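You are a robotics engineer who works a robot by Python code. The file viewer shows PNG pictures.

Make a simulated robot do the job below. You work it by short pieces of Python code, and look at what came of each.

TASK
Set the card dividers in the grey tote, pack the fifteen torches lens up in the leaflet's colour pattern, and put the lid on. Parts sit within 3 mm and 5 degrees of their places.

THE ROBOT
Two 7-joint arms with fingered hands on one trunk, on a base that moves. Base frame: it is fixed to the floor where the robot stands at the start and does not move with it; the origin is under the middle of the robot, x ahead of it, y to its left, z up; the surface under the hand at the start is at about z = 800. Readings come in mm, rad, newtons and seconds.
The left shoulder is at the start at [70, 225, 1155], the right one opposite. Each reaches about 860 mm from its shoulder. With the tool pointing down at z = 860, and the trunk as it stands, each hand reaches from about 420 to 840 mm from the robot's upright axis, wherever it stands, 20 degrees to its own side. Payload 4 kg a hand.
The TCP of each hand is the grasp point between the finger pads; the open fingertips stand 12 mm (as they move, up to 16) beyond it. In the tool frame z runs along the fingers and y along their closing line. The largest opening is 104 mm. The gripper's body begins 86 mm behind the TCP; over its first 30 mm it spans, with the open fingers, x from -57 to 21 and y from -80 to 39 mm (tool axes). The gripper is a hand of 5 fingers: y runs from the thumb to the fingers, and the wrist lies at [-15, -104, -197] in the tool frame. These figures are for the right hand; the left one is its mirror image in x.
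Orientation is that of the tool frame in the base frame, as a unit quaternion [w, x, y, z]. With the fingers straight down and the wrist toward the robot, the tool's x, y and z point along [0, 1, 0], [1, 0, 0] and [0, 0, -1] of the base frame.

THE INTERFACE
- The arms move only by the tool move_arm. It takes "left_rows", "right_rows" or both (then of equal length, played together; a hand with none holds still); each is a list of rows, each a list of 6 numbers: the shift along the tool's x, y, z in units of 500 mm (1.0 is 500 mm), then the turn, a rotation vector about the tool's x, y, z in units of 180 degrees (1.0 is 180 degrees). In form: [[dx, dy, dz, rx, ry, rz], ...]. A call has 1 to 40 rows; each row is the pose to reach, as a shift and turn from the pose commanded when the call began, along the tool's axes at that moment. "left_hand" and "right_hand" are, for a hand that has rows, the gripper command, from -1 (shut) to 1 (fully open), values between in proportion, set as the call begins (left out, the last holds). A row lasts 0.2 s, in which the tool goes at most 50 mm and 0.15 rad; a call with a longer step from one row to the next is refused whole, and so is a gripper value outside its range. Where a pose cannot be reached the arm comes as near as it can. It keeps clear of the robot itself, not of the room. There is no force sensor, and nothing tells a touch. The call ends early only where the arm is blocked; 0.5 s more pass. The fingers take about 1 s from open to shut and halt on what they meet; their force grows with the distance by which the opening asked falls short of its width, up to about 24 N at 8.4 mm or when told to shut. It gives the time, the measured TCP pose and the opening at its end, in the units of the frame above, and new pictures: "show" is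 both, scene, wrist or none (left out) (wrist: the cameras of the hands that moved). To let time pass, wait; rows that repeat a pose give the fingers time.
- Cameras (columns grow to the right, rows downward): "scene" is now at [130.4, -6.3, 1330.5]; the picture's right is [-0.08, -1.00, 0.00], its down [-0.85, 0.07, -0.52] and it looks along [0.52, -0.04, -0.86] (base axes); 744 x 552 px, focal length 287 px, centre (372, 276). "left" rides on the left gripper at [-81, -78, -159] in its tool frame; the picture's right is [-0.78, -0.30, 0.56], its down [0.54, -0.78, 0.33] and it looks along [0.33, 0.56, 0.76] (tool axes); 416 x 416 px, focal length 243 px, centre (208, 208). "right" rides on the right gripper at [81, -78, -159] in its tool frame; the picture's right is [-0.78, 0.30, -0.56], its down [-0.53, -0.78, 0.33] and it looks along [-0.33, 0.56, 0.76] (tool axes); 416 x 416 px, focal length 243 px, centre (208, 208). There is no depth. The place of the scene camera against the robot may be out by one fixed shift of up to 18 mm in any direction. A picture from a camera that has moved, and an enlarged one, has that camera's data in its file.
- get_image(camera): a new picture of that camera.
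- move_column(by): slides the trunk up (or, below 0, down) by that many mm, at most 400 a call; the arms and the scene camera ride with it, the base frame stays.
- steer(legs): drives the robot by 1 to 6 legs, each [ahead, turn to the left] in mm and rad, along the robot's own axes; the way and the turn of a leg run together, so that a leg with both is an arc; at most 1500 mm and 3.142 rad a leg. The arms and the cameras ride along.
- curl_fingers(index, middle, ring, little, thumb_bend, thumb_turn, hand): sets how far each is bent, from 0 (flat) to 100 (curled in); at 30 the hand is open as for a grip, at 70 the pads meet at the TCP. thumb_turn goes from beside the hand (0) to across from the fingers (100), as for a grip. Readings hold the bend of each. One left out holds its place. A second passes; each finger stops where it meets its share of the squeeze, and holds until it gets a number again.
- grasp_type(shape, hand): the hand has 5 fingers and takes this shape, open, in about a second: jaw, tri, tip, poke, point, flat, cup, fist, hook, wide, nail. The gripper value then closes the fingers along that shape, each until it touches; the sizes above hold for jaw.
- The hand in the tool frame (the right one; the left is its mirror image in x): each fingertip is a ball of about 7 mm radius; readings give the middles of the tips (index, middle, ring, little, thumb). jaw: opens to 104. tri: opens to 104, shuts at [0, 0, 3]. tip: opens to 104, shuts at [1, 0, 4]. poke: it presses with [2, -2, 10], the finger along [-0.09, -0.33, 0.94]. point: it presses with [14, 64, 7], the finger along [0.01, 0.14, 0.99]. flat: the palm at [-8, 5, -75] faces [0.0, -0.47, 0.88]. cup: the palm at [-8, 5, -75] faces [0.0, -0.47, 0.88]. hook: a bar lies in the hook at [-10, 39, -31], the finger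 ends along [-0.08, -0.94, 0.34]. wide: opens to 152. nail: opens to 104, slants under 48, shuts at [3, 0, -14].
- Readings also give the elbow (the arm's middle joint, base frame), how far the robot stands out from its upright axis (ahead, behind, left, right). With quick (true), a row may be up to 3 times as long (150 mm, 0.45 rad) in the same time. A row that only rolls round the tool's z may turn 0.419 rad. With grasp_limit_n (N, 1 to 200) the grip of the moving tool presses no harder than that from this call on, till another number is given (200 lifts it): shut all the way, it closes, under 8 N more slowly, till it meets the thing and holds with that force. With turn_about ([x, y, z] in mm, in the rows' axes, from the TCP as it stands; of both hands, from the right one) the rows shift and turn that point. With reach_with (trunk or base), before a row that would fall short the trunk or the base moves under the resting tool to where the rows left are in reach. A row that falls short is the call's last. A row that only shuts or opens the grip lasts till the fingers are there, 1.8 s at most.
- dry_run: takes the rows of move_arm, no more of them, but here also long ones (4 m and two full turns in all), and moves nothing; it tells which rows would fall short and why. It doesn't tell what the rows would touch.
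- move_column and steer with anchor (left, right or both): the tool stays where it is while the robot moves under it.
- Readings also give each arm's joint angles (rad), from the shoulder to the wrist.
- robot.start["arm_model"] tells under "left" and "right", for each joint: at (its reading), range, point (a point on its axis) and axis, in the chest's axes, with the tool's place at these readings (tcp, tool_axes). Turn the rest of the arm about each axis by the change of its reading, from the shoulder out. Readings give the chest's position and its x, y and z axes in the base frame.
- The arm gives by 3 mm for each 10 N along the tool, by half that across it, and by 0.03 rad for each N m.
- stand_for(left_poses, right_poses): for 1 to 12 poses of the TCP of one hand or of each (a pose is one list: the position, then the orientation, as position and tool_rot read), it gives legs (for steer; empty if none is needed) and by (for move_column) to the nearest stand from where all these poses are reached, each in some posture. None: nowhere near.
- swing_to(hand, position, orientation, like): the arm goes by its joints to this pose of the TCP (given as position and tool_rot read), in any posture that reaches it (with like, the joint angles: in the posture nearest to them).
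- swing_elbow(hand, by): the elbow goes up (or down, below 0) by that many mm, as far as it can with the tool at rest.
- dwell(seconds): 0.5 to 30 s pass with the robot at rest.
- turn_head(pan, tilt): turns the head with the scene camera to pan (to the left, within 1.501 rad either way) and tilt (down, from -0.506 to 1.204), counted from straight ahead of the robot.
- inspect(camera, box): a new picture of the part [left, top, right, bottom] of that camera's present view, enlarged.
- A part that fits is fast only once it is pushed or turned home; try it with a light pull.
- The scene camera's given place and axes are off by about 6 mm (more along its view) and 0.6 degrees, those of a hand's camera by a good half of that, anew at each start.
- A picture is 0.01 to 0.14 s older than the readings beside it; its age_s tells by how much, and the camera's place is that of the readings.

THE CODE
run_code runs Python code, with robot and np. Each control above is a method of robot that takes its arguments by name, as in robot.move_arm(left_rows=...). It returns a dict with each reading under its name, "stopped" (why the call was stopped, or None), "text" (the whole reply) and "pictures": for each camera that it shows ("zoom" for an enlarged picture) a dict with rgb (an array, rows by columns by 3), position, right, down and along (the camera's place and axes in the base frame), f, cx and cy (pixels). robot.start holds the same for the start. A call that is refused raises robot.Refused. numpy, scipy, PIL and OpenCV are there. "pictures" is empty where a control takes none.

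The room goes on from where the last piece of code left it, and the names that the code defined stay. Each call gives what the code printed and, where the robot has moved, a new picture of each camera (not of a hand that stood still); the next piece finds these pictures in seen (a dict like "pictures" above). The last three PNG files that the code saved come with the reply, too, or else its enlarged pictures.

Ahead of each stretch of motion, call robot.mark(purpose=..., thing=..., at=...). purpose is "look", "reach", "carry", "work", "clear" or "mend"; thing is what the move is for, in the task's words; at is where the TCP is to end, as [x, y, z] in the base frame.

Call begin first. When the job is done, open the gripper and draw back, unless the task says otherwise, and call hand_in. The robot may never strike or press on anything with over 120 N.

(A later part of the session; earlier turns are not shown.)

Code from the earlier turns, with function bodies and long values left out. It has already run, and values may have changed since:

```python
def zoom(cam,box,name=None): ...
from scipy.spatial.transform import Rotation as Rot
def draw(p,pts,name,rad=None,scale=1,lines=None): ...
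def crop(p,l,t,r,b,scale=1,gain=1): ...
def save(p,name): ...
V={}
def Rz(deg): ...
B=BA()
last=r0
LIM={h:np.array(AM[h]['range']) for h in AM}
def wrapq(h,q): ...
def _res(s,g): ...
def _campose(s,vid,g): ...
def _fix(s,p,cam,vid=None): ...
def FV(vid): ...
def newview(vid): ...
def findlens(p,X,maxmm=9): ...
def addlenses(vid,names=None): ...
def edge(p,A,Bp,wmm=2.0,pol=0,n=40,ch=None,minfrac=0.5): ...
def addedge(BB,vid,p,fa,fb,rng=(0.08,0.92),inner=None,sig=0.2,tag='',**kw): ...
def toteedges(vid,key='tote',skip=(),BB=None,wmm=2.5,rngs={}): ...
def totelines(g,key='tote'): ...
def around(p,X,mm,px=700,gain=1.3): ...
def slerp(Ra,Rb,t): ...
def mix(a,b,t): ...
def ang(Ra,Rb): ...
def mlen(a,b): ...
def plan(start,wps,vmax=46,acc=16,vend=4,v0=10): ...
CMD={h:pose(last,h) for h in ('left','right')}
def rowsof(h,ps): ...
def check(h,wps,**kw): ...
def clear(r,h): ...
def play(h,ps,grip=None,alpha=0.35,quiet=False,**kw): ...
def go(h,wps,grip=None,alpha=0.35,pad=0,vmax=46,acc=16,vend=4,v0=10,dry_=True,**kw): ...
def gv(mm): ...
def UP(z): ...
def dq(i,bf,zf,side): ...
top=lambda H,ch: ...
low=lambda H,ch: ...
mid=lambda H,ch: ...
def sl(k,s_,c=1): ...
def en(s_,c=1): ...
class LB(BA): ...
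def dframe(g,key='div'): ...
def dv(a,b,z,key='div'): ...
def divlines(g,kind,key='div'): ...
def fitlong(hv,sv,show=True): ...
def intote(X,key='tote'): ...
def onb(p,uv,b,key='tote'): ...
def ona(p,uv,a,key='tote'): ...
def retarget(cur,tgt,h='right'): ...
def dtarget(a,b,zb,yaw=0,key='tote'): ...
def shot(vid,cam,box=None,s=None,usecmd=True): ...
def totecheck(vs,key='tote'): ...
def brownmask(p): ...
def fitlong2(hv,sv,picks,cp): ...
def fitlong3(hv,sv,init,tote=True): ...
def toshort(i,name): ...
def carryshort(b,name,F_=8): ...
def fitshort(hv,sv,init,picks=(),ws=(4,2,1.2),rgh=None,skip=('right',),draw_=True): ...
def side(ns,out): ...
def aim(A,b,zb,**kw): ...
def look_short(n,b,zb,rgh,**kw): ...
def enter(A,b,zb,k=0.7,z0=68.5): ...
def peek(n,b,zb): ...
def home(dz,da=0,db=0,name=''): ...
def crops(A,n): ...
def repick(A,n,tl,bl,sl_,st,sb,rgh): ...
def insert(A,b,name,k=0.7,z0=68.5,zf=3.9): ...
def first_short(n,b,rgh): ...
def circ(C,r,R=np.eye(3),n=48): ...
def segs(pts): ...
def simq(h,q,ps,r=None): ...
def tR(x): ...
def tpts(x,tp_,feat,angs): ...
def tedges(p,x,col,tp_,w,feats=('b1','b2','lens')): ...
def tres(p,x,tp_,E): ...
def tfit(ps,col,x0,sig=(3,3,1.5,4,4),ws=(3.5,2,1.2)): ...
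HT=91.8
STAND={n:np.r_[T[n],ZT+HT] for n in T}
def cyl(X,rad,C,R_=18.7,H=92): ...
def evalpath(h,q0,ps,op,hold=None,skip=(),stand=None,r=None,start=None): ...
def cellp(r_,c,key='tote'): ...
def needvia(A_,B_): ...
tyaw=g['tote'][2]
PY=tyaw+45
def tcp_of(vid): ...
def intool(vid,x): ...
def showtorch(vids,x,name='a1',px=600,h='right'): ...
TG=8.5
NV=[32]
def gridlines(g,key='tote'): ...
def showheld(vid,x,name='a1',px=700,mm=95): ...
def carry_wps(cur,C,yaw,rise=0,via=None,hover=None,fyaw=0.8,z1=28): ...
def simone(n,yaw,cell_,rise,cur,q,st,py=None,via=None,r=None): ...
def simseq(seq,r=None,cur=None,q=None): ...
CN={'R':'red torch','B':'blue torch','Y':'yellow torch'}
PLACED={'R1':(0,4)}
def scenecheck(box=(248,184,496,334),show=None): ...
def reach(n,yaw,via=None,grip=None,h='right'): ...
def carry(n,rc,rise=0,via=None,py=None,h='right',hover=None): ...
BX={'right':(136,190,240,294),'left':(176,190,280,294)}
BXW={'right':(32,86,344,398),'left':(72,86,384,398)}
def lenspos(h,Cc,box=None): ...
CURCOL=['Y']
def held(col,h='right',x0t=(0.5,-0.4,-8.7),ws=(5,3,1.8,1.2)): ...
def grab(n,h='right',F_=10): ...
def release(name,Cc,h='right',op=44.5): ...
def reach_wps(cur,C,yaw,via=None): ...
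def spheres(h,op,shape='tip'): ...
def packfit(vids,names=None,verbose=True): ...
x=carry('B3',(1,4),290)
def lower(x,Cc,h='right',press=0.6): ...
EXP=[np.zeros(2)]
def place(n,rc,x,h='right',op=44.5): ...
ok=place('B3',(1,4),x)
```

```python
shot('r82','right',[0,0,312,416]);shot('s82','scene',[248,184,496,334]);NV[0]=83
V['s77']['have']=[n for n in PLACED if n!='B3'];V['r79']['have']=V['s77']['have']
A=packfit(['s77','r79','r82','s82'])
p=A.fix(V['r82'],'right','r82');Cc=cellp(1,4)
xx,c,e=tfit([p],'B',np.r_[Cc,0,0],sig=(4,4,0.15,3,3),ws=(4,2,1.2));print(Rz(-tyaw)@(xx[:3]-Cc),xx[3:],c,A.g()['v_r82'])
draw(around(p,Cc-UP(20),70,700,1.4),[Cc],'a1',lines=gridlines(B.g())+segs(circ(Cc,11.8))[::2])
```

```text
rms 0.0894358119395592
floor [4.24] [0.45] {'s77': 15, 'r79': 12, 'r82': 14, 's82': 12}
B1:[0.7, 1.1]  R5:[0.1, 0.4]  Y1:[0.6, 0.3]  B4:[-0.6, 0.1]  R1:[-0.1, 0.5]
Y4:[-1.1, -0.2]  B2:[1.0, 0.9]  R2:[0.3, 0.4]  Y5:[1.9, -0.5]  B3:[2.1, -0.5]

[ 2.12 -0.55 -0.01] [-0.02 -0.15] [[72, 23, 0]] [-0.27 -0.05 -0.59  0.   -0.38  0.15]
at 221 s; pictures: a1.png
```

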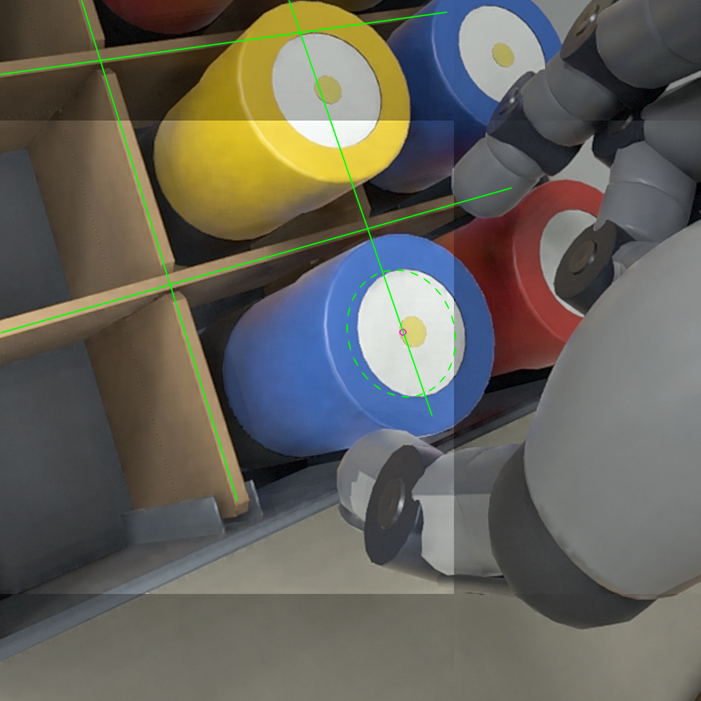

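```python
OFF={n:A.g()['p'+n].copy() for n in PLACED}
def truepos(n): return cellp(*PLACED[n])+Rz(B.g()['tote'][2])@np.r_[OFF[n],0]
def refine(vid):
    import io,contextlib
    A=LB([vid]);A.P['v_'+vid][2]=np.array([.9]*3+[2.]*3)
    for w in (2.5,1.5):
        A.obs=[]
        with contextlib.redirect_stdout(io.StringIO()): toteedges(vid,BB=A,wmm=w)
        p=A.fix(V[vid],V[vid]['cam'],vid);k=0
        for n in OFF:
            X=truepos(n);o=findlens(p,X,3)
            if o: A.ob(vid,p,o,(lambda X:lambda g:X)(X),0.2,n);k+=1
        A.solve(False)
    return A.fix(V[vid],V[vid]['cam'],vid),f"ref({k} lenses,{(len(A.obs)-k)//2} edges,dv={A.g()['v_'+vid]})"
def held(col,h='right',x0t=(0.5,-0.4,-8.7),ws=(5,3,1.8,1.2)):
    CURCOL[0]=col;vid=h[0]+str(NV[0]);NV[0]+=1;shot(vid,h,list(BXW[h]));P,R=tcp_of(vid);V[vid]['have']=list(PLACED)
    p,s=refine(vid)
    x,c,e=tfit([p],col,np.r_[P+R@np.array(x0t),0,0],ws=ws);a,b=intool(vid,x)
    print(f'{vid} {s} intool={a} tilt={x[3:]} cnt={c[0]} e={e:.2f} top={intote(x[:3])} foot={intote(x[:3]-tR(x)[:,2]*HT)}');return vid,x
def grab(n,h='right',F_=12):
    C=STAND[n];vid=h[0]+str(NV[0]);NV[0]+=1;shot(vid,h,list(BX[h]))
    x,c,e=tfit([FV(vid)],n[0],np.r_[C,0,0],sig=(3,3,1,.5,.5),ws=(4,2,1.2));a,_=intool(vid,x);d=a-np.array([0.0,-0.8,-TG])
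    print(vid,'torch off',x[:3]-C,'intool',a,c,round(e,2));assert c[0][0]>15 and np.abs(d).max()<5,(c,d)
    P,R=CMD[h]
    if abs(d[0])>1.3 or abs(d[1])>2.4 or abs(d[2])>2.8: print('centre by',d);play(h,[(P+R@d,R)],quiet=True,alpha=0)
    r=play(h,[CMD[h]],grip=-1,grasp_limit_n=F_,quiet=True);print('open',r[h+'_opening'],[r[h+'_fingertips'][i] for i in (0,4)])
    assert 27<r[h+'_opening']<40
print(check('right',reach_wps(CMD['right'],STAND['R3'],60),vend=3))
reach('R3',60,grip=gv(52));OFF.update(scenecheck());grab('R3');x=carry('R3',(2,0),230)
```

```text
(12, 'every row is in reach')
n=12 leaf=81 arm=153 wall=106 torch=17(Y5) j4:0.24 sw=163
t=224.0 n=12 stop=None P=[ 349.  -216.9  883.6] err=[-0.37  0.21 -0.01] rot=[-0.24  0.42 -0.38] open=50.8 j=[-0.   1.6 -1.4  2.1 -1.2 -0.4  2.2] cz=1355 sw=163 fore=374 cam=324
s83 edges 3 dv [0.07 0.03 0.02] c04:[0.0, 0.6] c03:[-0.6, 0.0] c02:[0.7, 0.3] c01:[0.1, 0.5] c00:[0.7, 1.2] c10:[-1.0, -0.2] c11:[1.0, 0.9] c12:[0.3, 0.4] c13:[1.9, -0.6] c14:[2.2, -0.7]
r84 torch off [-0.18  0.28  0.13] intool [ 0.33 -1.22 -8.44] [[57, 25, 25]] 0.12
open 32.3 [[0.3, 22.8, 4.4], [0.1, -24.4, 2.3]]
n=18 leaf=80 arm=92 wall=115 torch=41(Y3) held=12 j4:0.17 sw=49
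t=229.8 n=18 stop=None P=[648.1 185.3 956.2] err=[-1.18  1.19  0.39] rot=[ 0.19 -0.13 -0.18] open=31.8 j=[ 0.8  0.4 -0.9  1.3  0.3 -1.2  0.8] cz=1356 sw=51 fore=138 cam=125
r85 ref(4 lenses,2 edges,dv=[-0.33 -0.04 -0.27  0.28 -0.04  0.17]) intool=[ 0.6   0.07 -8.43] tilt=[-0.27 -0.13] cnt=[72, 25, 25] e=0.11 top=[-50.59  99.67 164.27] foot=[-50.24  99.33  72.47]
at 230 s; pictures: scene, right, a1.png
```

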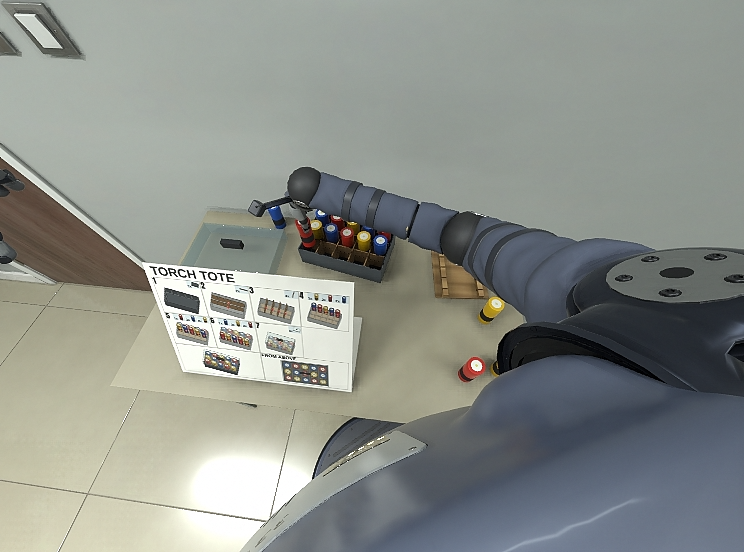

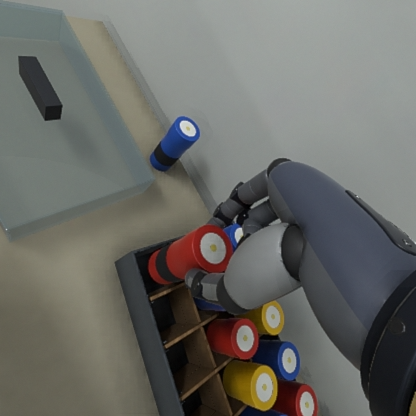

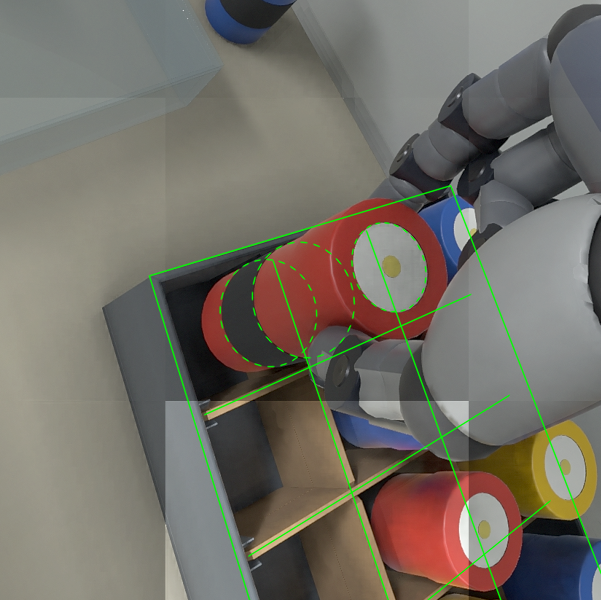

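```python
shot('rlid','right',[0,0,208,312]);V['rlid']['fixed']=refine('r85')[0]
shot('llid','left',[208,80,416,288]);shot('slid','scene',[124,184,372,290])
assert place('R3',(2,0),x)
reach('Y2',30,grip=gv(52));OFF.update(scenecheck());grab('Y2');x=carry('Y2',(2,1),200)
```

```text
t=231.4 n=6 stop=None P=[649.6 183.3 887.5] err=[ 0.19 -0.02  0.42] rot=[ 0.12 -0.08 -0.12] open=31.8 j=[ 0.7  0.3 -0.9  1.2  0.3 -1.   0.9] cz=1356 sw=53 fore=111 cam=118
r86 lens off (a,b) [ 0.47 -0.17] intool [ 0.2   0.25 -8.41] [72, 13, 0]
expected [-0.35  0.33]
t=233.9 n=6 stop=None P=[649.4 183.6 915.5] err=[-0.01  0.28  2.42] rot=[ 0.12 -0.08 -0.12] open=45.2 j=[ 0.7  0.4 -0.9  1.2  0.3 -1.1  0.8] cz=1356 sw=52 fore=122 cam=116
[[-0.5, 30.4, 4.4], [-0.3, -30.7, 3.2]]
r87 lens off (a,b) [0.36 0.06] intool [ 0.12  0.25 18.67] [72, 13, 0]
n=16 leaf=40 arm=84 wall=114 torch=17(Y4) j4:0.30 sw=166
t=237.6 n=16 stop=None P=[ 419.2 -289.7  884.6] err=[ 0.5  -1.5   0.99] rot=[ 0.14 -0.21 -0.  ] open=51.1 j=[-0.1  1.7 -1.3  2.  -1.  -0.6  2.5] cz=1352 sw=166 fore=410 cam=319
s88 edges 3 dv [0.05 0.03 0.07] c04:[-0.0, 0.5] c03:[-0.6, 0.0] c02:[0.6, 0.3] c01:[0.1, 0.4] c00:[0.7, 1.2] c10:[-1.1, -0.2] c11:[1.0, 0.9] c12:[0.3, 0.4] c13:[1.9, -0.6] c14:[2.1, -0.6] c20:[0.7, -0.2]
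r89 torch off [-0.03 -0.1   0.04] intool [ 1.43 -0.76 -7.69] [[72, 25, 25]] 0.12
centre by [1.43 0.04 0.81]
open 33.5 [[-0.3, 23.6, 4.3], [-0.2, -23.3, 3.7]]
n=17 leaf=90 arm=95 wall=124 torch=51(R3) held=12 j4:0.20 sw=49
t=243.5 n=17 stop=None P=[631.9 137.5 955.1] err=[ 0.36 -0.72 -0.71] rot=[-0.03 -0.25  0.23] open=32.8 j=[ 0.6  0.5 -0.8  1.5  0.3 -1.2  0.8] cz=1352 sw=49 fore=139 cam=116
r90 ref(6 lenses,2 edges,dv=[-0.01  0.18 -0.48  0.82  0.16 -1.14]) intool=[-0.2   0.45 -9.29] tilt=[0.03 1.01] cnt=[72, 25, 25] e=0.14 top=[-48.48  49.56 164.47] foot=[-50.01  49.02  72.68]
at 244 s; pictures: scene, right, a2.png, a1.png
```

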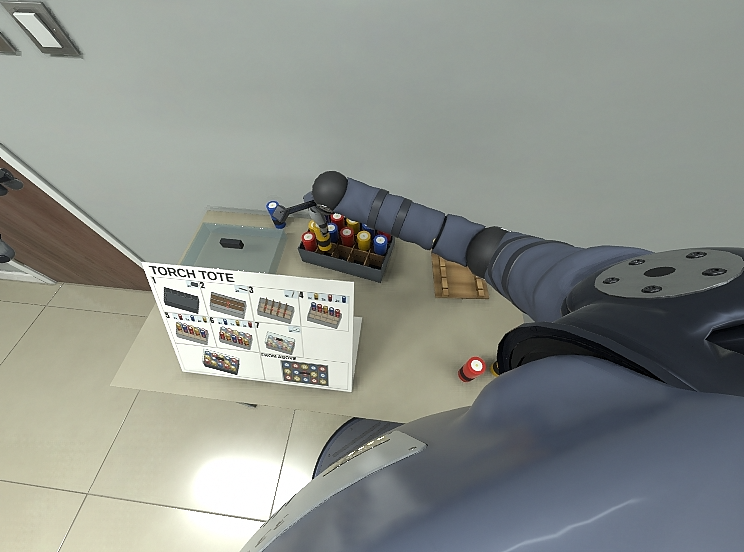

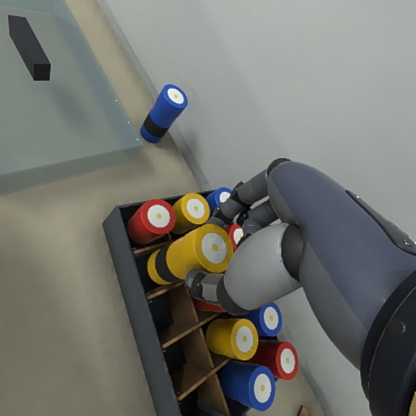

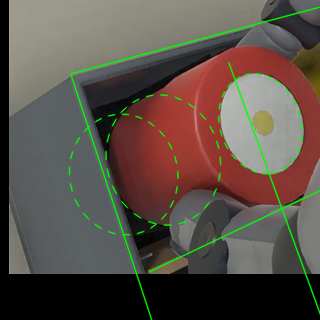

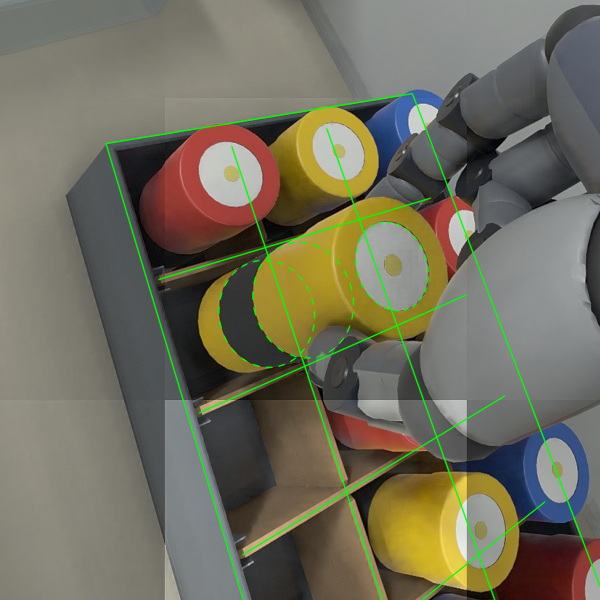

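```python
def lower(x,Cc,h='right',press=0.6):
    tl=np.hypot(x[3],x[4]);assert tl<2.5,tl
    P,R=CMD[h];up=tR(x)[:,2];xh=R[:,0]*[1,1,0];xh/=np.linalg.norm(xh)
    up2=np.array([0,0,1.])+xh*(up@xh);up2/=np.linalg.norm(up2);Rd=Rot.from_rotvec(np.cross(up,up2)).as_matrix()
    foot=x[:3]-up*HT;F0=Cc-UP(HT);Q=F0+Rd@(P-foot);z0=foot[2]-F0[2];R2=Rd@R
    EXP[0]=(Rz(-B.g()['tote'][2])@(up2*HT))[:2]
    return go(h,[(Q+UP(z0-9),R2,0,9),(Q+UP(8),R2,0,20),(Q-UP(press),R2,0,6)],alpha=0,v0=5,acc=9,vend=3)
assert place('Y2',(2,1),x)
print(check('right',reach_wps(CMD['right'],STAND['R4'],120),vend=3))
for yaw in (40,105,125): simseq([('R4',yaw,(2,3),260),('Y3',95,(2,4),260)])
```

```text
t=245.1 n=6 stop=None P=[629.5 139.7 886.1] err=[-1.68  2.35 -0.38] rot=[0.12 0.2  0.16] open=32.8 j=[ 0.6  0.4 -0.8  1.4  0.2 -1.   0.8] cz=1357 sw=49 fore=109 cam=104
r91 lens off (a,b) [-1.41  0.35] intool [  0.33   0.21 -10.  ] [72, 7, 0]
expected [ 0.49 -0.49]
t=247.3 n=6 stop=None P=[630.2 139.3 911.5] err=[-0.98  1.95 -0.98] rot=[0.12 0.2  0.16] open=44.5 j=[ 0.6  0.5 -0.8  1.4  0.3 -1.1  0.8] cz=1357 sw=49 fore=118 cam=103
[[-0.4, 28.6, 4.2], [0.1, -30.4, 3.2]]
r92 lens off (a,b) [-1.42  0.53] intool [ 0.43 -0.52 15.74] [72, 7, 0]
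(17, 'every row is in reach')
R4(40,260)->c23: n=16 leaf=18 arm=68 wall=125 torch=16(R3) j4:0.05 sw=-171 || n=17 leaf=55 arm=84 wall=144 torch=8(Y5) held=12 j4:0.03 sw=56
Y3(95,260)->c24: n=16 leaf=40 arm=87 wall=143 torch=4(R2) j3:-0.10 sw=137 || n=17 leaf=46 arm=99 wall=154 torch=8(R4) held=12 j7:-1.68 sw=103
R4(105,260)->c23: n=16 leaf=21 arm=81 wall=125 torch=16(R3) j4:0.22 sw=163 || n=18 leaf=55 arm=84 wall=144 torch=8(Y5) held=12 j4:0.20 sw=79
Y3(95,260)->c24: n=16 leaf=40 arm=87 wall=143 torch=4(R2) j3:0.05 sw=159 || n=17 leaf=46 arm=99 wall=154 torch=8(R4) held=12 j3:0.14 sw=67
R4(125,260)->c23: n=18 leaf=24 arm=81 wall=125 torch=16(R3) j4:0.27 sw=147 || n=21 leaf=55 arm=84 wall=144 torch=8(Y5) held=12 j4:0.25 sw=64
Y3(95,260)->c24: n=16 leaf=40 arm=87 wall=143 torch=4(R2) j3:-0.08 sw=146 || n=17 leaf=46 arm=99 wall=154 torch=8(R4) held=12 j1:-0.44 sw=133
at 247 s; pictures: scene, right, a2.png
```

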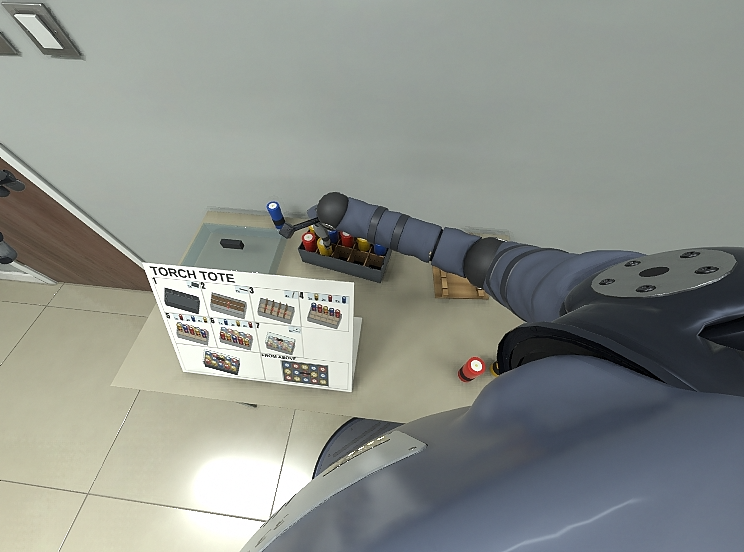

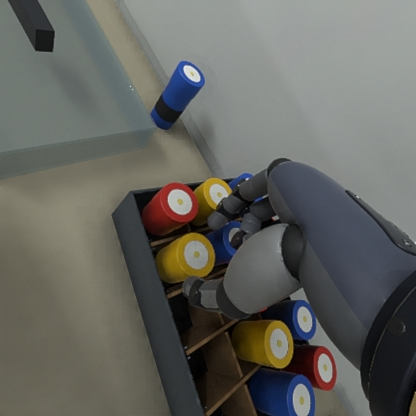

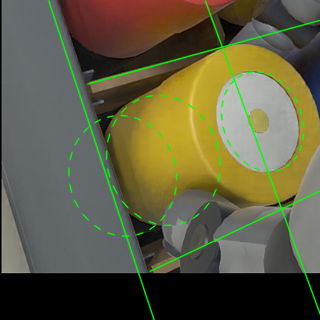

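```python
via=np.array([470,-75.])
simseq([('R4',105,(2,3),260,PY,via),('Y3',95,(2,4),260)])
reach('R4',105,via,grip=gv(52));OFF.update(scenecheck());grab('R4');x=carry('R4',(2,3),260)
```

```text
R4(105,260)->c23: n=17 leaf=36 arm=81 wall=125 torch=16(R3) j1:0.17 sw=165 || n=18 leaf=55 arm=84 wall=144 torch=8(Y5) held=12 j4:0.22 sw=82
Y3(95,260)->c24: n=16 leaf=40 arm=87 wall=143 torch=4(R2) j3:0.09 sw=160 || n=17 leaf=46 arm=99 wall=154 torch=8(R4) held=12 j3:0.18 sw=72
n=17 leaf=36 arm=81 wall=125 torch=16(R3) j1:0.17 sw=165
t=251.4 n=17 stop=None P=[ 271.8 -203.6  884.9] err=[-1.23 -0.75  1.29] rot=[ 0.01 -0.11 -0.3 ] open=50.7 j=[-0.9  1.7 -0.5  2.2  0.8  0.1 -0.4] cz=1357 sw=166 fore=361 cam=387
s93 edges 3 dv [0.07 0.03 0.03] c04:[-0.0, 0.5] c03:[-0.6, -0.0] c02:[0.7, 0.3] c01:[0.1, 0.4] c00:[0.7, 1.1] c10:[-1.0, -0.2] c11:[1.0, 0.9] c12:[0.3, 0.4] c13:[1.9, -0.7] c14:[2.1, -0.7] c20:[0.7, -0.2] c21:[-1.4, 1.1]
r94 torch off [-0.57  0.34 -0.64] intool [-0.07  0.2  -6.66] [[52, 25, 25]] 0.14
open 32.5 [[-1.1, 22.3, 3.9], [-0.5, -24.4, 3.3]]
n=16 leaf=75 arm=110 wall=144 torch=26(Y3) held=12 j4:0.19 sw=87
t=257.3 n=16 stop=None P=[594.9  49.5 955.1] err=[-1.14  3.05 -0.71] rot=[-0.23  0.28  0.23] open=31.2 j=[ 0.9  0.9 -1.3  1.8  0.5 -1.1  1.2] cz=1353 sw=82 fore=151 cam=99
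r95 ref(7 lenses,2 edges,dv=[-0.5  -0.52 -0.26  1.19 -1.13 -0.37]) intool=[ 0.89  0.42 -6.13] tilt=[-0.58  0.55] cnt=[72, 25, 25] e=0.19 top=[-51.57 -46.18 161.11] foot=[-52.06 -47.37  69.32]
at 257 s; pictures: scene, right, a1.png
```

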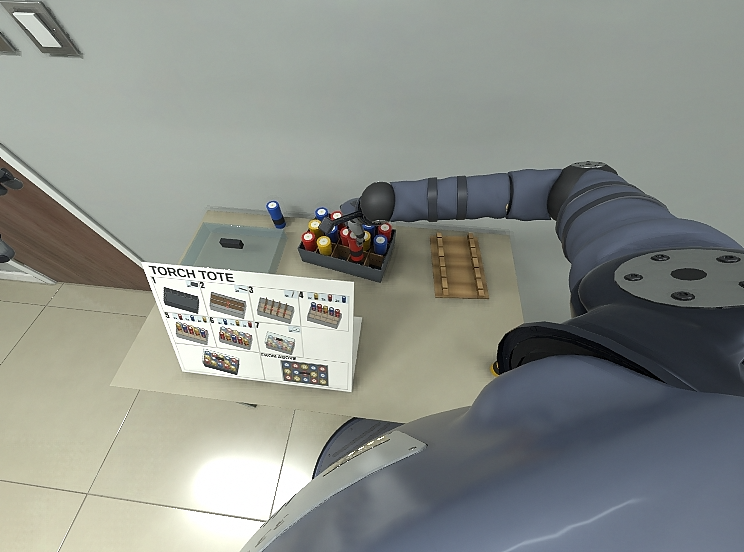

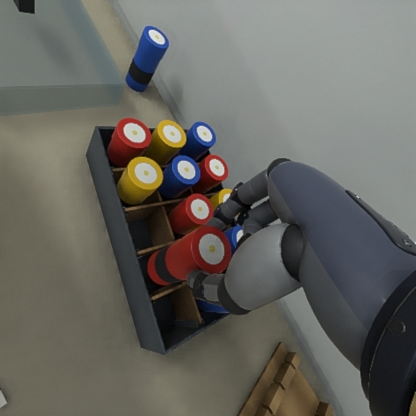

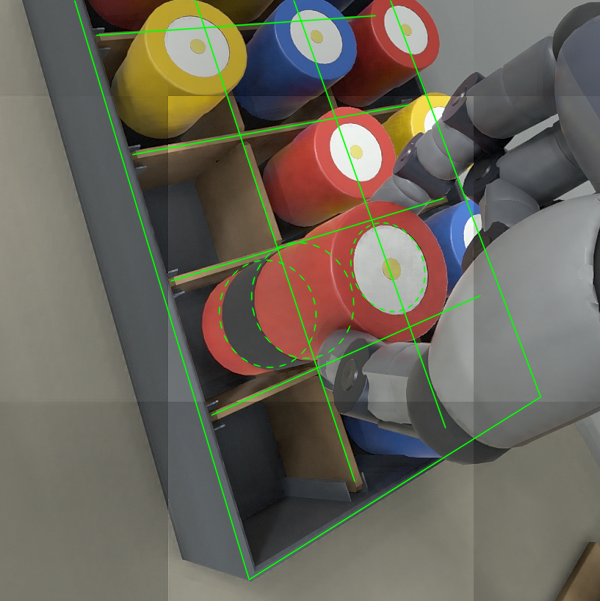

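```python
def lower2(x,Cc,h='right',press=0.6,gap=9):
    tl=np.hypot(x[3],x[4]);assert tl<2.5,tl
    P,R=CMD[h];up=tR(x)[:,2];xh=R[:,0]*[1,1,0];xh/=np.linalg.norm(xh)
    up2=np.array([0,0,1.])+xh*(up@xh);up2/=np.linalg.norm(up2);Rd=Rot.from_rotvec(np.cross(up,up2)).as_matrix()
    foot=x[:3]-up*HT;F0=Cc-UP(HT);Q=F0+Rd@(P-foot);z0=foot[2]-F0[2];R2=Rd@R
    go(h,[(Q+UP(z0-7),R2,0,7),(Q+UP(gap),R2,0,20)],alpha=0,v0=4,acc=9,vend=4)
    vid=h[0]+str(NV[0]);NV[0]+=1;shot(vid,h,list(BXW[h]));p,s=refine(vid);t0_=np.degrees([-up2[1],up2[0]])
    x2,c,e=tfit([p],CURCOL[0],np.r_[F0+UP(gap)+up2*HT,t0_],sig=(3,3,1.0,0.5,0.5),ws=(4,2,1.2));foot=x2[:3]-tR(x2)[:,2]*HT
    print(vid,s,'tilt',x2[3:],'was',t0_,c[0],'foot off',Rz(-B.g()['tote'][2])@(foot-F0));assert c[0][0]>30 and np.linalg.norm((foot-F0)[:2])<4.5
    P,R=CMD[h];d=F0-foot;EXP[0]=(Rz(-B.g()['tote'][2])@(x2[:3]-foot))[:2]
    return go(h,[(P+d+UP(4),R,0,4),(P+d-UP(press),R,0,4)],alpha=0,v0=3,acc=9,vend=3)
def place(n,rc,x,h='right',op=44.5):
    Cc=cellp(*rc);r=lower2(x,Cc,h);assert not r['stopped']
    vid,d=lenspos(h,Cc);showheld(vid,np.r_[Cc,0,0],'a2',px=320,mm=45);print('expected',EXP[0])
    if d is None or np.linalg.norm(d-EXP[0])>2.2: print('CHECK before release');return False
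    vid,d=release(CN[n[0]],Cc,h,op);STAND[n]=Cc;PLACED[n]=rc;return d is not None and np.linalg.norm(d)<2.2
ok=place('R4',(2,3),x);print(ok)
for yaw in (70,95,115):
    simseq([('Y3',yaw,(2,4),260)]);print('   ',check('right',reach_wps(CMD['right'],STAND['Y3'],yaw),vend=3))
```

```text
t=258.7 n=5 stop=None P=[596.5  46.3 899.2] err=[-0.03  1.94 -0.24] rot=[0.07 0.39 0.15] open=31.3 j=[ 0.8  0.9 -1.3  1.7  0.4 -0.9  1.2] cz=1356 sw=84 fore=129 cam=87
r96 ref(6 lenses,2 edges,dv=[-0.6  -0.15  0.24  0.77 -1.45 -0.25]) tilt [0.35 0.04] was [-0.28 -0.12] [72, 25, 0] foot off [-0.21  0.88  7.84]
t=259.9 n=3 stop=None P=[595.3  45.2 890.4] err=[-1.11  1.74 -0.6 ] rot=[0.13 0.49 0.15] open=31.3 j=[ 0.8  0.9 -1.3  1.7  0.4 -0.9  1.2] cz=1356 sw=84 fore=127 cam=87
r97 lens off (a,b) [ 0.56 -1.42] intool [ 0.28  0.11 -5.85] [72, 15, 0]
expected [ 0.26 -0.49]
t=262.4 n=6 stop=None P=[595.7  45.2 917.5] err=[-0.71  1.74  0.5 ] rot=[0.1  0.23 0.15] open=44.6 j=[ 0.8  0.9 -1.3  1.8  0.4 -1.   1.2] cz=1356 sw=83 fore=134 cam=86
[[-0.3, 29.2, 4.8], [-0.3, -31.6, 3.0]]
r98 lens off (a,b) [ 0.55 -0.6 ] intool [ 0.54  0.38 21.13] [72, 17, 0]
True
Y3(70,260)->c24: n=15 leaf=38 arm=98 wall=143 torch=19(Y5) j4:0.21 sw=-177 || n=17 leaf=46 arm=99 wall=154 torch=8(R4) held=12 j4:0.13 sw=78
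    (15, 'every row is in reach')
Y3(95,260)->c24: n=15 leaf=40 arm=98 wall=143 torch=19(Y5) j3:0.09 sw=160 || n=17 leaf=46 arm=99 wall=154 torch=8(R4) held=12 j3:0.18 sw=72
    (15, 'every row is in reach')
Y3(115,260)->c24: n=16 leaf=42 arm=99 wall=143 torch=19(Y5) j5:0.32 sw=158 || n=19 leaf=46 arm=99 wall=154 torch=8(R4) held=12 j5:-0.46 sw=157
    (16, 'every row is in reach')
at 262 s; pictures: scene, right, a2.png
```

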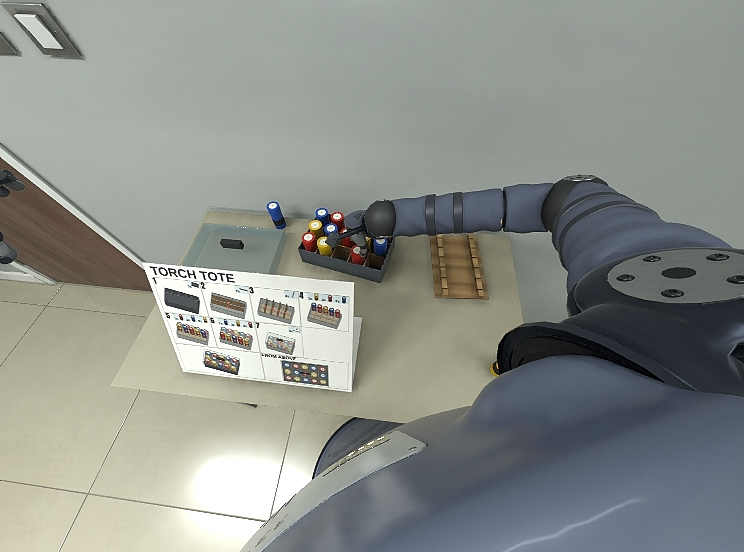

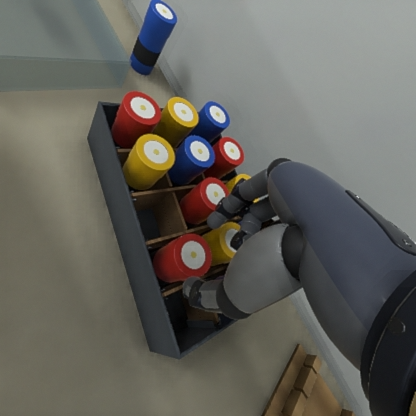

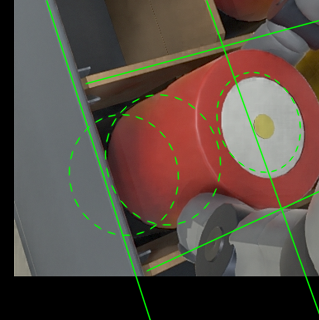

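```python
best=None
for yaw in (45,55,65,75):
    ps=plan(CMD['right'],reach_wps(CMD['right'],STAND['Y3'],yaw),vend=3);ps2=plan(ps[-1],carry_wps(ps[-1],cellp(2,4),PY,260),vmax=42,acc=12,v0=5)
    o=simq('right',last['right_joint angles'],ps+ps2);Q=np.array([a[0] for a in o]);mg=np.minimum(Q-LIM['right'][:,0],LIM['right'][:,1]-Q).min(0)
    sc_=min(mg.min(),np.abs(Q[:,5]).min()*0.6);print(yaw,mg,np.abs(Q[:,5]).min(),np.abs(np.diff(Q,axis=0)).max())
    if best is None or sc_>best[0]: best=(sc_,yaw)
print(best)
reach('Y3',best[1],grip=gv(52));OFF.update(scenecheck());grab('Y3');x=carry('Y3',(2,4),260)
```

```text
45 [1.35 0.76 0.61 0.07 1.48 0.89 0.6 ] 0.6181844665477546 0.31024691435456647
55 [1.45 0.73 0.56 0.1  1.3  0.88 0.57] 0.4915497407971675 0.3494731403769101
65 [1.48 0.7  0.48 0.12 1.07 0.87 0.48] 0.35252987791248597 0.424872201652328
75 [1.5  0.64 0.34 0.14 0.69 0.87 0.24] 0.07919669351680521 0.7689476734797824
(np.float64(0.11857306654759103), 65)
n=15 leaf=37 arm=98 wall=144 torch=19(Y5) j4:0.20 sw=-173
t=265.8 n=15 stop=None P=[ 281.4 -284.3  883.1] err=[ 0.97  0.23 -0.51] rot=[ 0.09 -0.14 -0.18] open=51.4 j=[ 0.5  1.7 -2.1  2.1 -1.7 -0.6  2.5] cz=1355 sw=-174 fore=459 cam=421
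s99 edges 3 dv [0.11 0.02 0.03] c04:[0.0, 0.6] c03:[-0.6, 0.0] c02:[0.6, 0.3] c01:[0.1, 0.5] c00:[0.8, 1.2] c10:[-1.0, -0.2] c11:[1.0, 0.9] c12:[0.3, 0.4] c13:[1.9, -0.6] c14:[2.2, -0.7] c20:[0.7, -0.2] c21:[-1.4, 1.1] c23:[0.2, -0.2]
r100 torch off [-0.59  0.46  0.1 ] intool [ 1.7  -1.   -8.96] [[61, 25, 25]] 0.12
centre by [ 1.7  -0.2  -0.46]
open 33.9 [[0.2, 22.2, 4.2], [-0.9, -25.0, 3.0]]
n=15 leaf=67 arm=123 wall=154 torch=51(R4) held=12 j4:0.12 sw=79
t=271.3 n=15 stop=None P=[577.    0.4 955.3] err=[-1.29 -0.16 -0.51] rot=[-0.06 -0.1   0.39] open=33.1 j=[ 0.6  1.  -1.   1.9  0.4 -1.1  1.1] cz=1356 sw=80 fore=164 cam=90
r101 ref(10 lenses,2 edges,dv=[-0.03  0.18  0.3   1.21 -0.22 -0.28]) intool=[-1.17  0.41 -7.96] tilt=[0.44 0.96] cnt=[72, 26, 26] e=0.13 top=[-48.97 -98.39 163.21] foot=[-50.65 -98.28  71.42]
at 271 s; pictures: scene, right, a1.png
```

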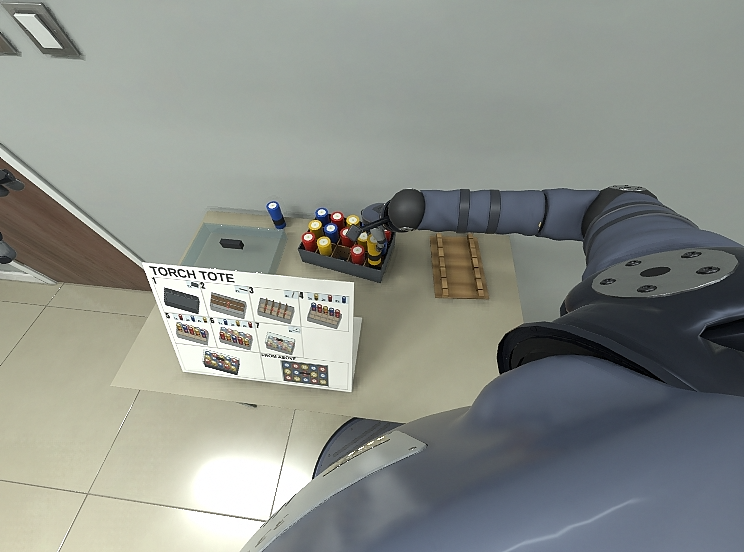

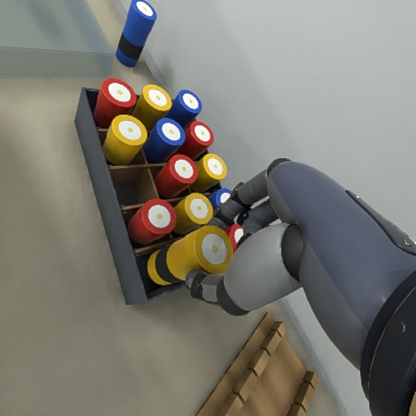

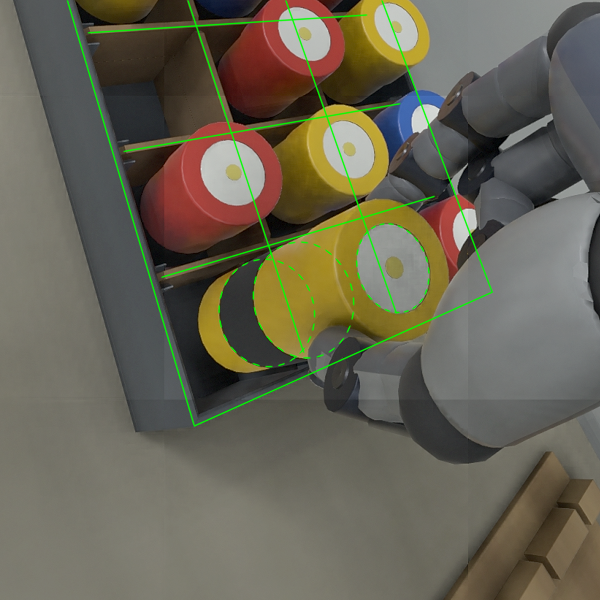

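```python
ok=place('Y3',(2,4),x);print(ok)
LIDC=np.array([666,414,850.])
pl_=FV('llid');ps_=FV('slid');pr_=dict(V['rlid'])
for k in ('position','right','down','along'): pr_[k]=V['rlid']['fixed'][k]
k1=around(pl_,LIDC-UP(15),175,1100,1.3);save(k1,'a1')
k2=crop(pr_,0,0,700,1000,1.1,1.3);save(k2,'a2')
k3=around(ps_,LIDC-UP(15),175,1100,1.3);save(k3,'a3')
```

```text
t=272.7 n=5 stop=None P=[577.4   1.8 897.3] err=[-0.73  2.31 -0.11] rot=[ 0.03  0.48 -0.05] open=33.1 j=[ 0.5  1.  -1.1  1.8  0.3 -1.   1.2] cz=1356 sw=81 fore=141 cam=76
r102 ref(5 lenses,1 edges,dv=[-0.5   0.35  0.34  0.25 -0.54 -1.17]) tilt [0.66 0.55] was [0.72 0.32] [72, 26, 0] foot off [-1.   -0.1   8.37]
t=273.6 n=3 stop=None P=[579.2   0.8 887.3] err=[ 0.1   1.58 -1.13] rot=[ 0.03  0.48 -0.05] open=33.1 j=[ 0.5  0.9 -1.1  1.8  0.3 -0.9  1.2] cz=1356 sw=81 fore=141 cam=80
r103 lens off (a,b) [ 1.61 -0.28] intool [-0.93  0.11 -8.49] [72, 17, 0]
expected [ 1.21 -0.67]
t=275.8 n=6 stop=None P=[578.3   0.8 913.7] err=[-0.8   1.58 -0.73] rot=[ 0.06  0.32 -0.15] open=44.7 j=[ 0.6  1.  -1.1  1.9  0.4 -1.   1.1] cz=1356 sw=80 fore=146 cam=76
[[-0.6, 29.1, 4.7], [0.5, -30.0, 3.4]]
r104 lens off (a,b) [0.41 0.16] intool [-0.2  -0.19 17.8 ] [72, 19, 0]
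True
at 276 s; pictures: scene, right, a1.png, a2.png, a3.png
```

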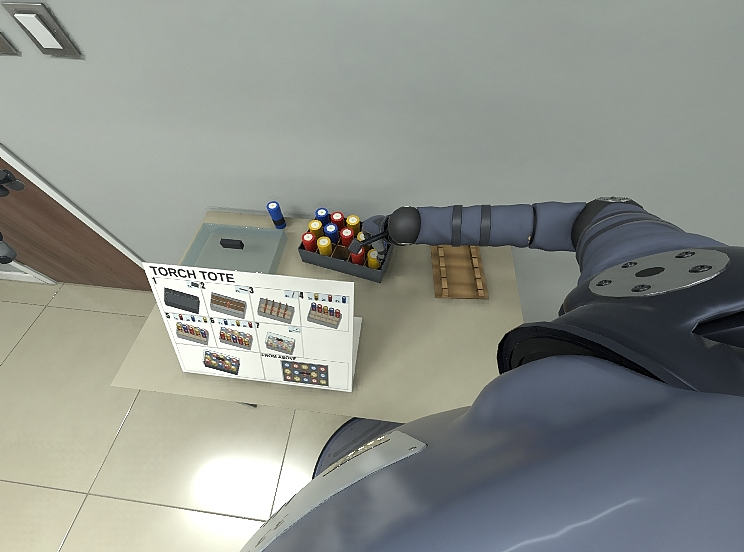

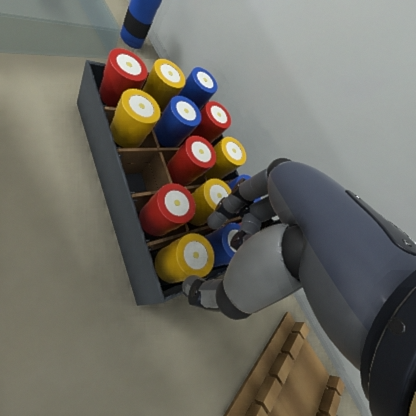

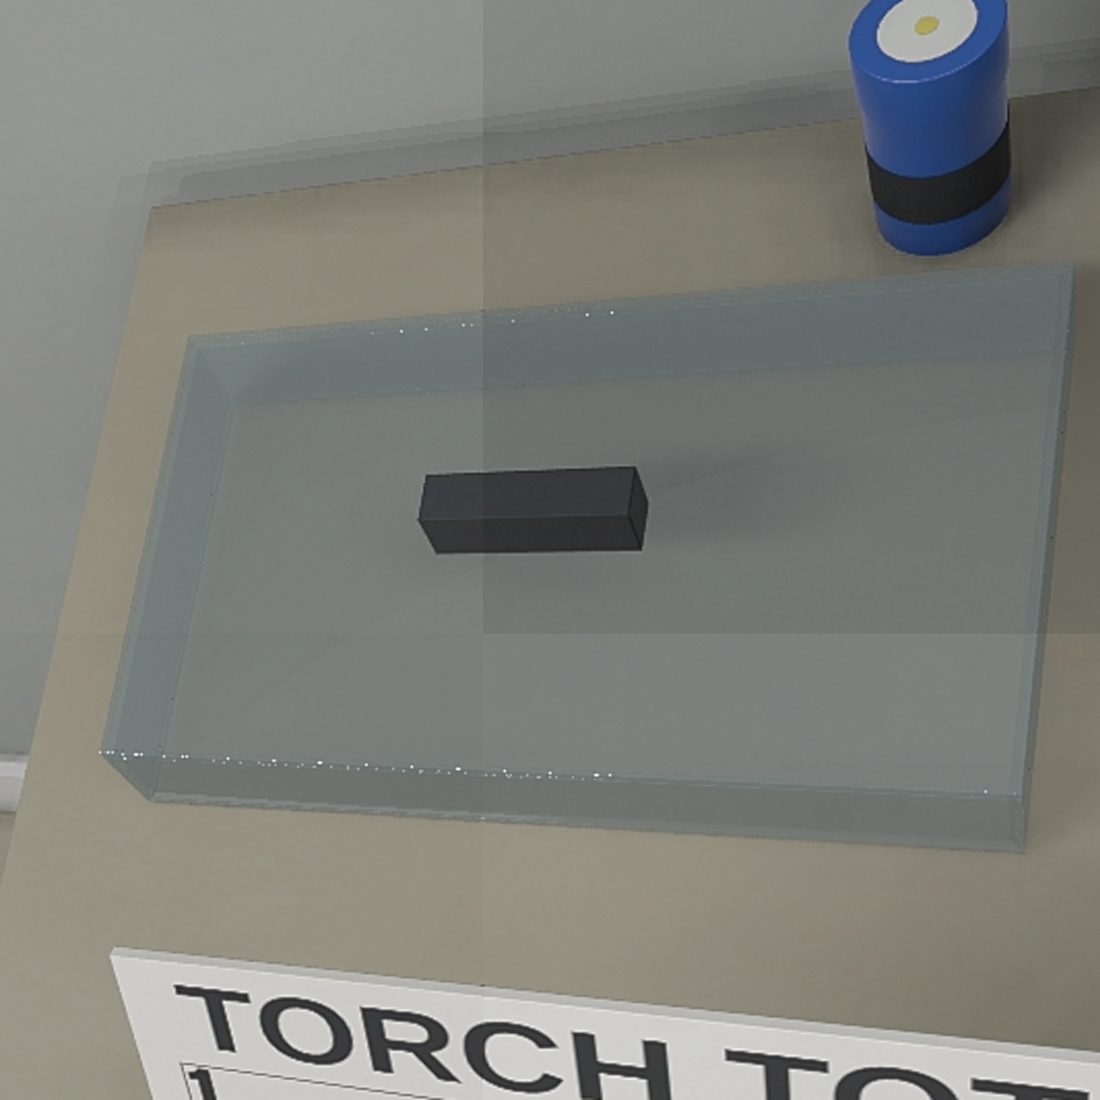

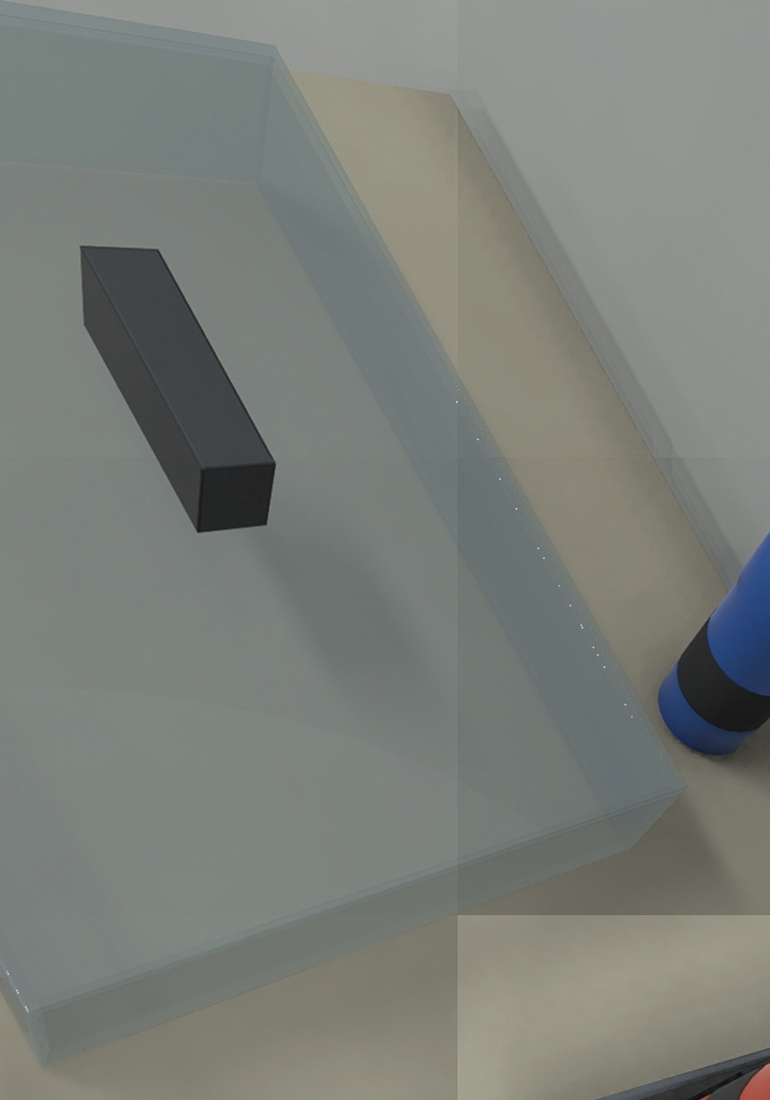

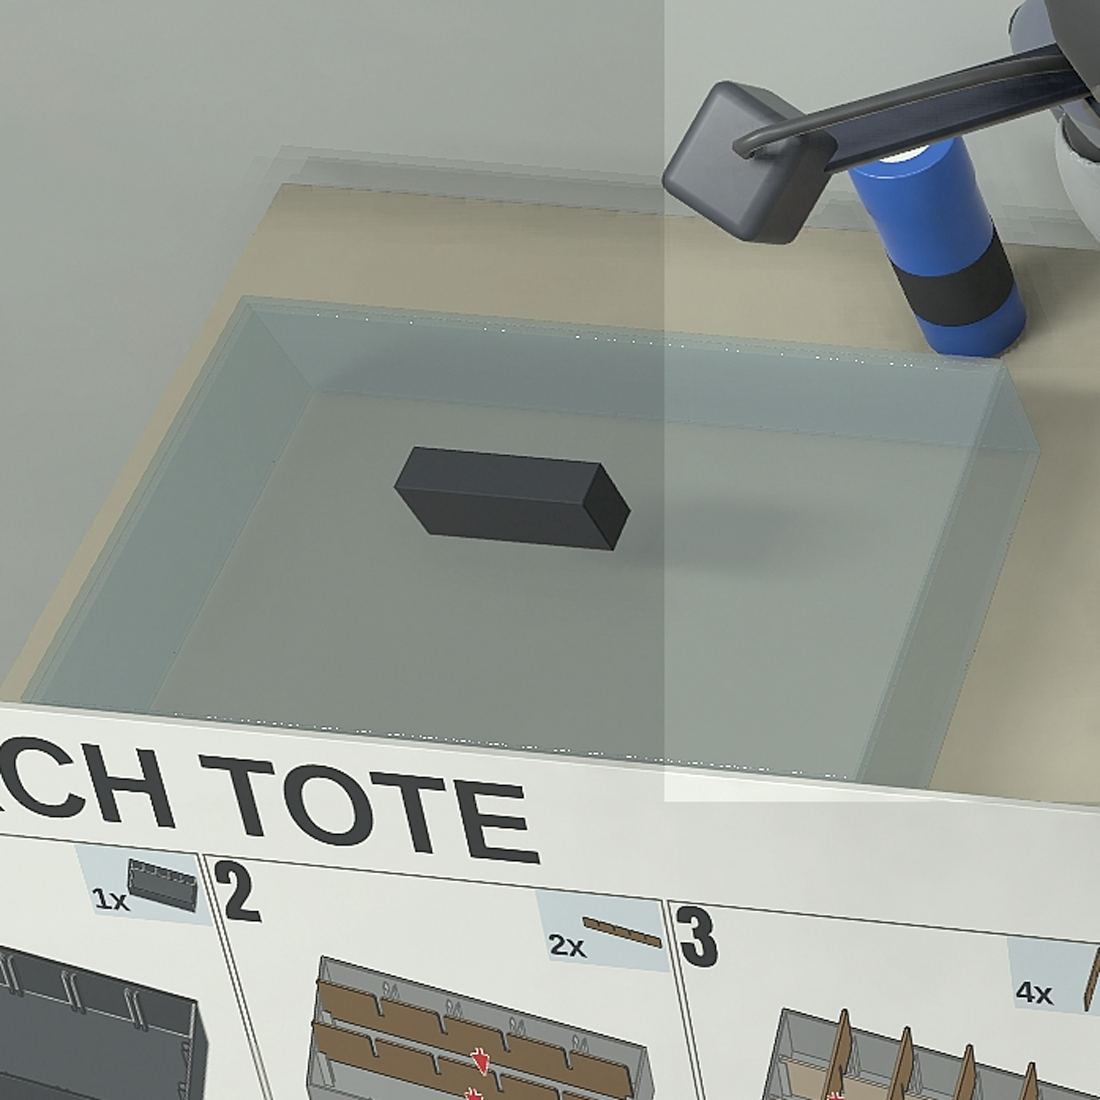

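```python
for k in ('position','right','down','along'): V['rlid'][k]=V['r85'][k]
for v in ('llid','rlid','slid'): newview(v);B.P['v_'+v][2]=np.array([.6]*3+[1.8]*3)
dv_=LB(['r85']);B.add('lid',[666,414,-10]);B.add('ldim',[160,260,50]);B.add('hdim',[14,60,18])
def lpt(g,a,b,z): t=g['lid'];return np.array([t[0],t[1],g['zt'][0]])+Rz(t[2])@np.array([a,b,z])
def lc(sa,sb,top): return lambda g:lpt(g,sa*g['ldim'][0]/2,sb*g['ldim'][1]/2,g['ldim'][2]*top)
def hc(sa,sb,top): return lambda g:lpt(g,sa*g['hdim'][0]/2,sb*g['hdim'][1]/2,g['ldim'][2]+g['hdim'][2]*top)
for vid,p,l1,l2 in [('llid',k1,[(1,1,1,188,336),(1,-1,1,1074,263),(-1,1,1,100,753),(-1,1,0,151,801),(-1,-1,0,1025,852)],[(1,1,1,426,475),(1,-1,1,636,466),(-1,-1,1,628,514),(-1,1,1,418,519),(-1,1,0,436,553),(-1,-1,0,642,549),(1,-1,0,648,502)]),
  ('rlid',k2,[(1,1,1,274,44),(1,-1,1,685,790),(1,-1,0,629,849),(-1,-1,0,45,1066)],[(-1,1,1,80,246),(1,1,1,159,250),(1,-1,1,275,463),(-1,-1,1,202,469),(-1,1,0,84,325),(-1,-1,0,198,532),(1,-1,0,267,524)]),
  ('slid',k3,[(1,1,1,243,295),(1,-1,1,1001,359),(1,-1,0,1041,451)],[(1,1,1,414,446),(1,-1,1,600,463),(-1,-1,1,583,502),(-1,1,1,394,487),(-1,1,0,429,533),(-1,-1,0,612,550),(1,-1,0,630,511)])]:
    for sa,sb,top,u,v in l1: B.ob(vid,p,(u,v),lc(sa,sb,top),0.3,f'lid{sa,sb,top}')
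    for sa,sb,top,u,v in l2: B.ob(vid,p,(u,v),hc(sa,sb,top),0.25,f'han{sa,sb,top}')
addlenses('llid',['B5']);addlenses('rlid',['B5'])
toteold=B.g()['tote'].copy();B.solve();B.show('c_left','zt','tote','tdim','lid','ldim','hdim','B5');print(toteold)
g=B.g()
zl=zoom('scene',[190,290,290,364],'a1')
```

```text
llid B5:[-0.2, -1.0]
rlid B5:[0.2, -0.7]
rms 0.3992720349067427
  out r3 c1(1065, 801) [2.84 1.45]
c_left [0.99, -1.19, 1.56, -0.33, 1.21, -2.64] +- [1.0, 0.97, 0.78, 1.84, 1.81, 1.57]
zt [800.33] +- [0.7]
tote [659.77, 74.51, -21.15] +- [0.43, 0.3, 0.08]
tdim [153.24, 251.32, 66.01] +- [0.26, 0.35, 0.41]
lid [667.5, 415.26, -9.71] +- [0.74, 0.66, 0.12]
ldim [160.71, 260.33, 47.98] +- [0.44, 0.67, 0.57]
hdim [15.88, 59.74, 23.87] +- [0.17, 0.23, 0.26]
B5 [783.63, 301.67] +- [0.68, 0.53]
[659.77  74.55 -21.15]
at 276 s; pictures: a1.png
```

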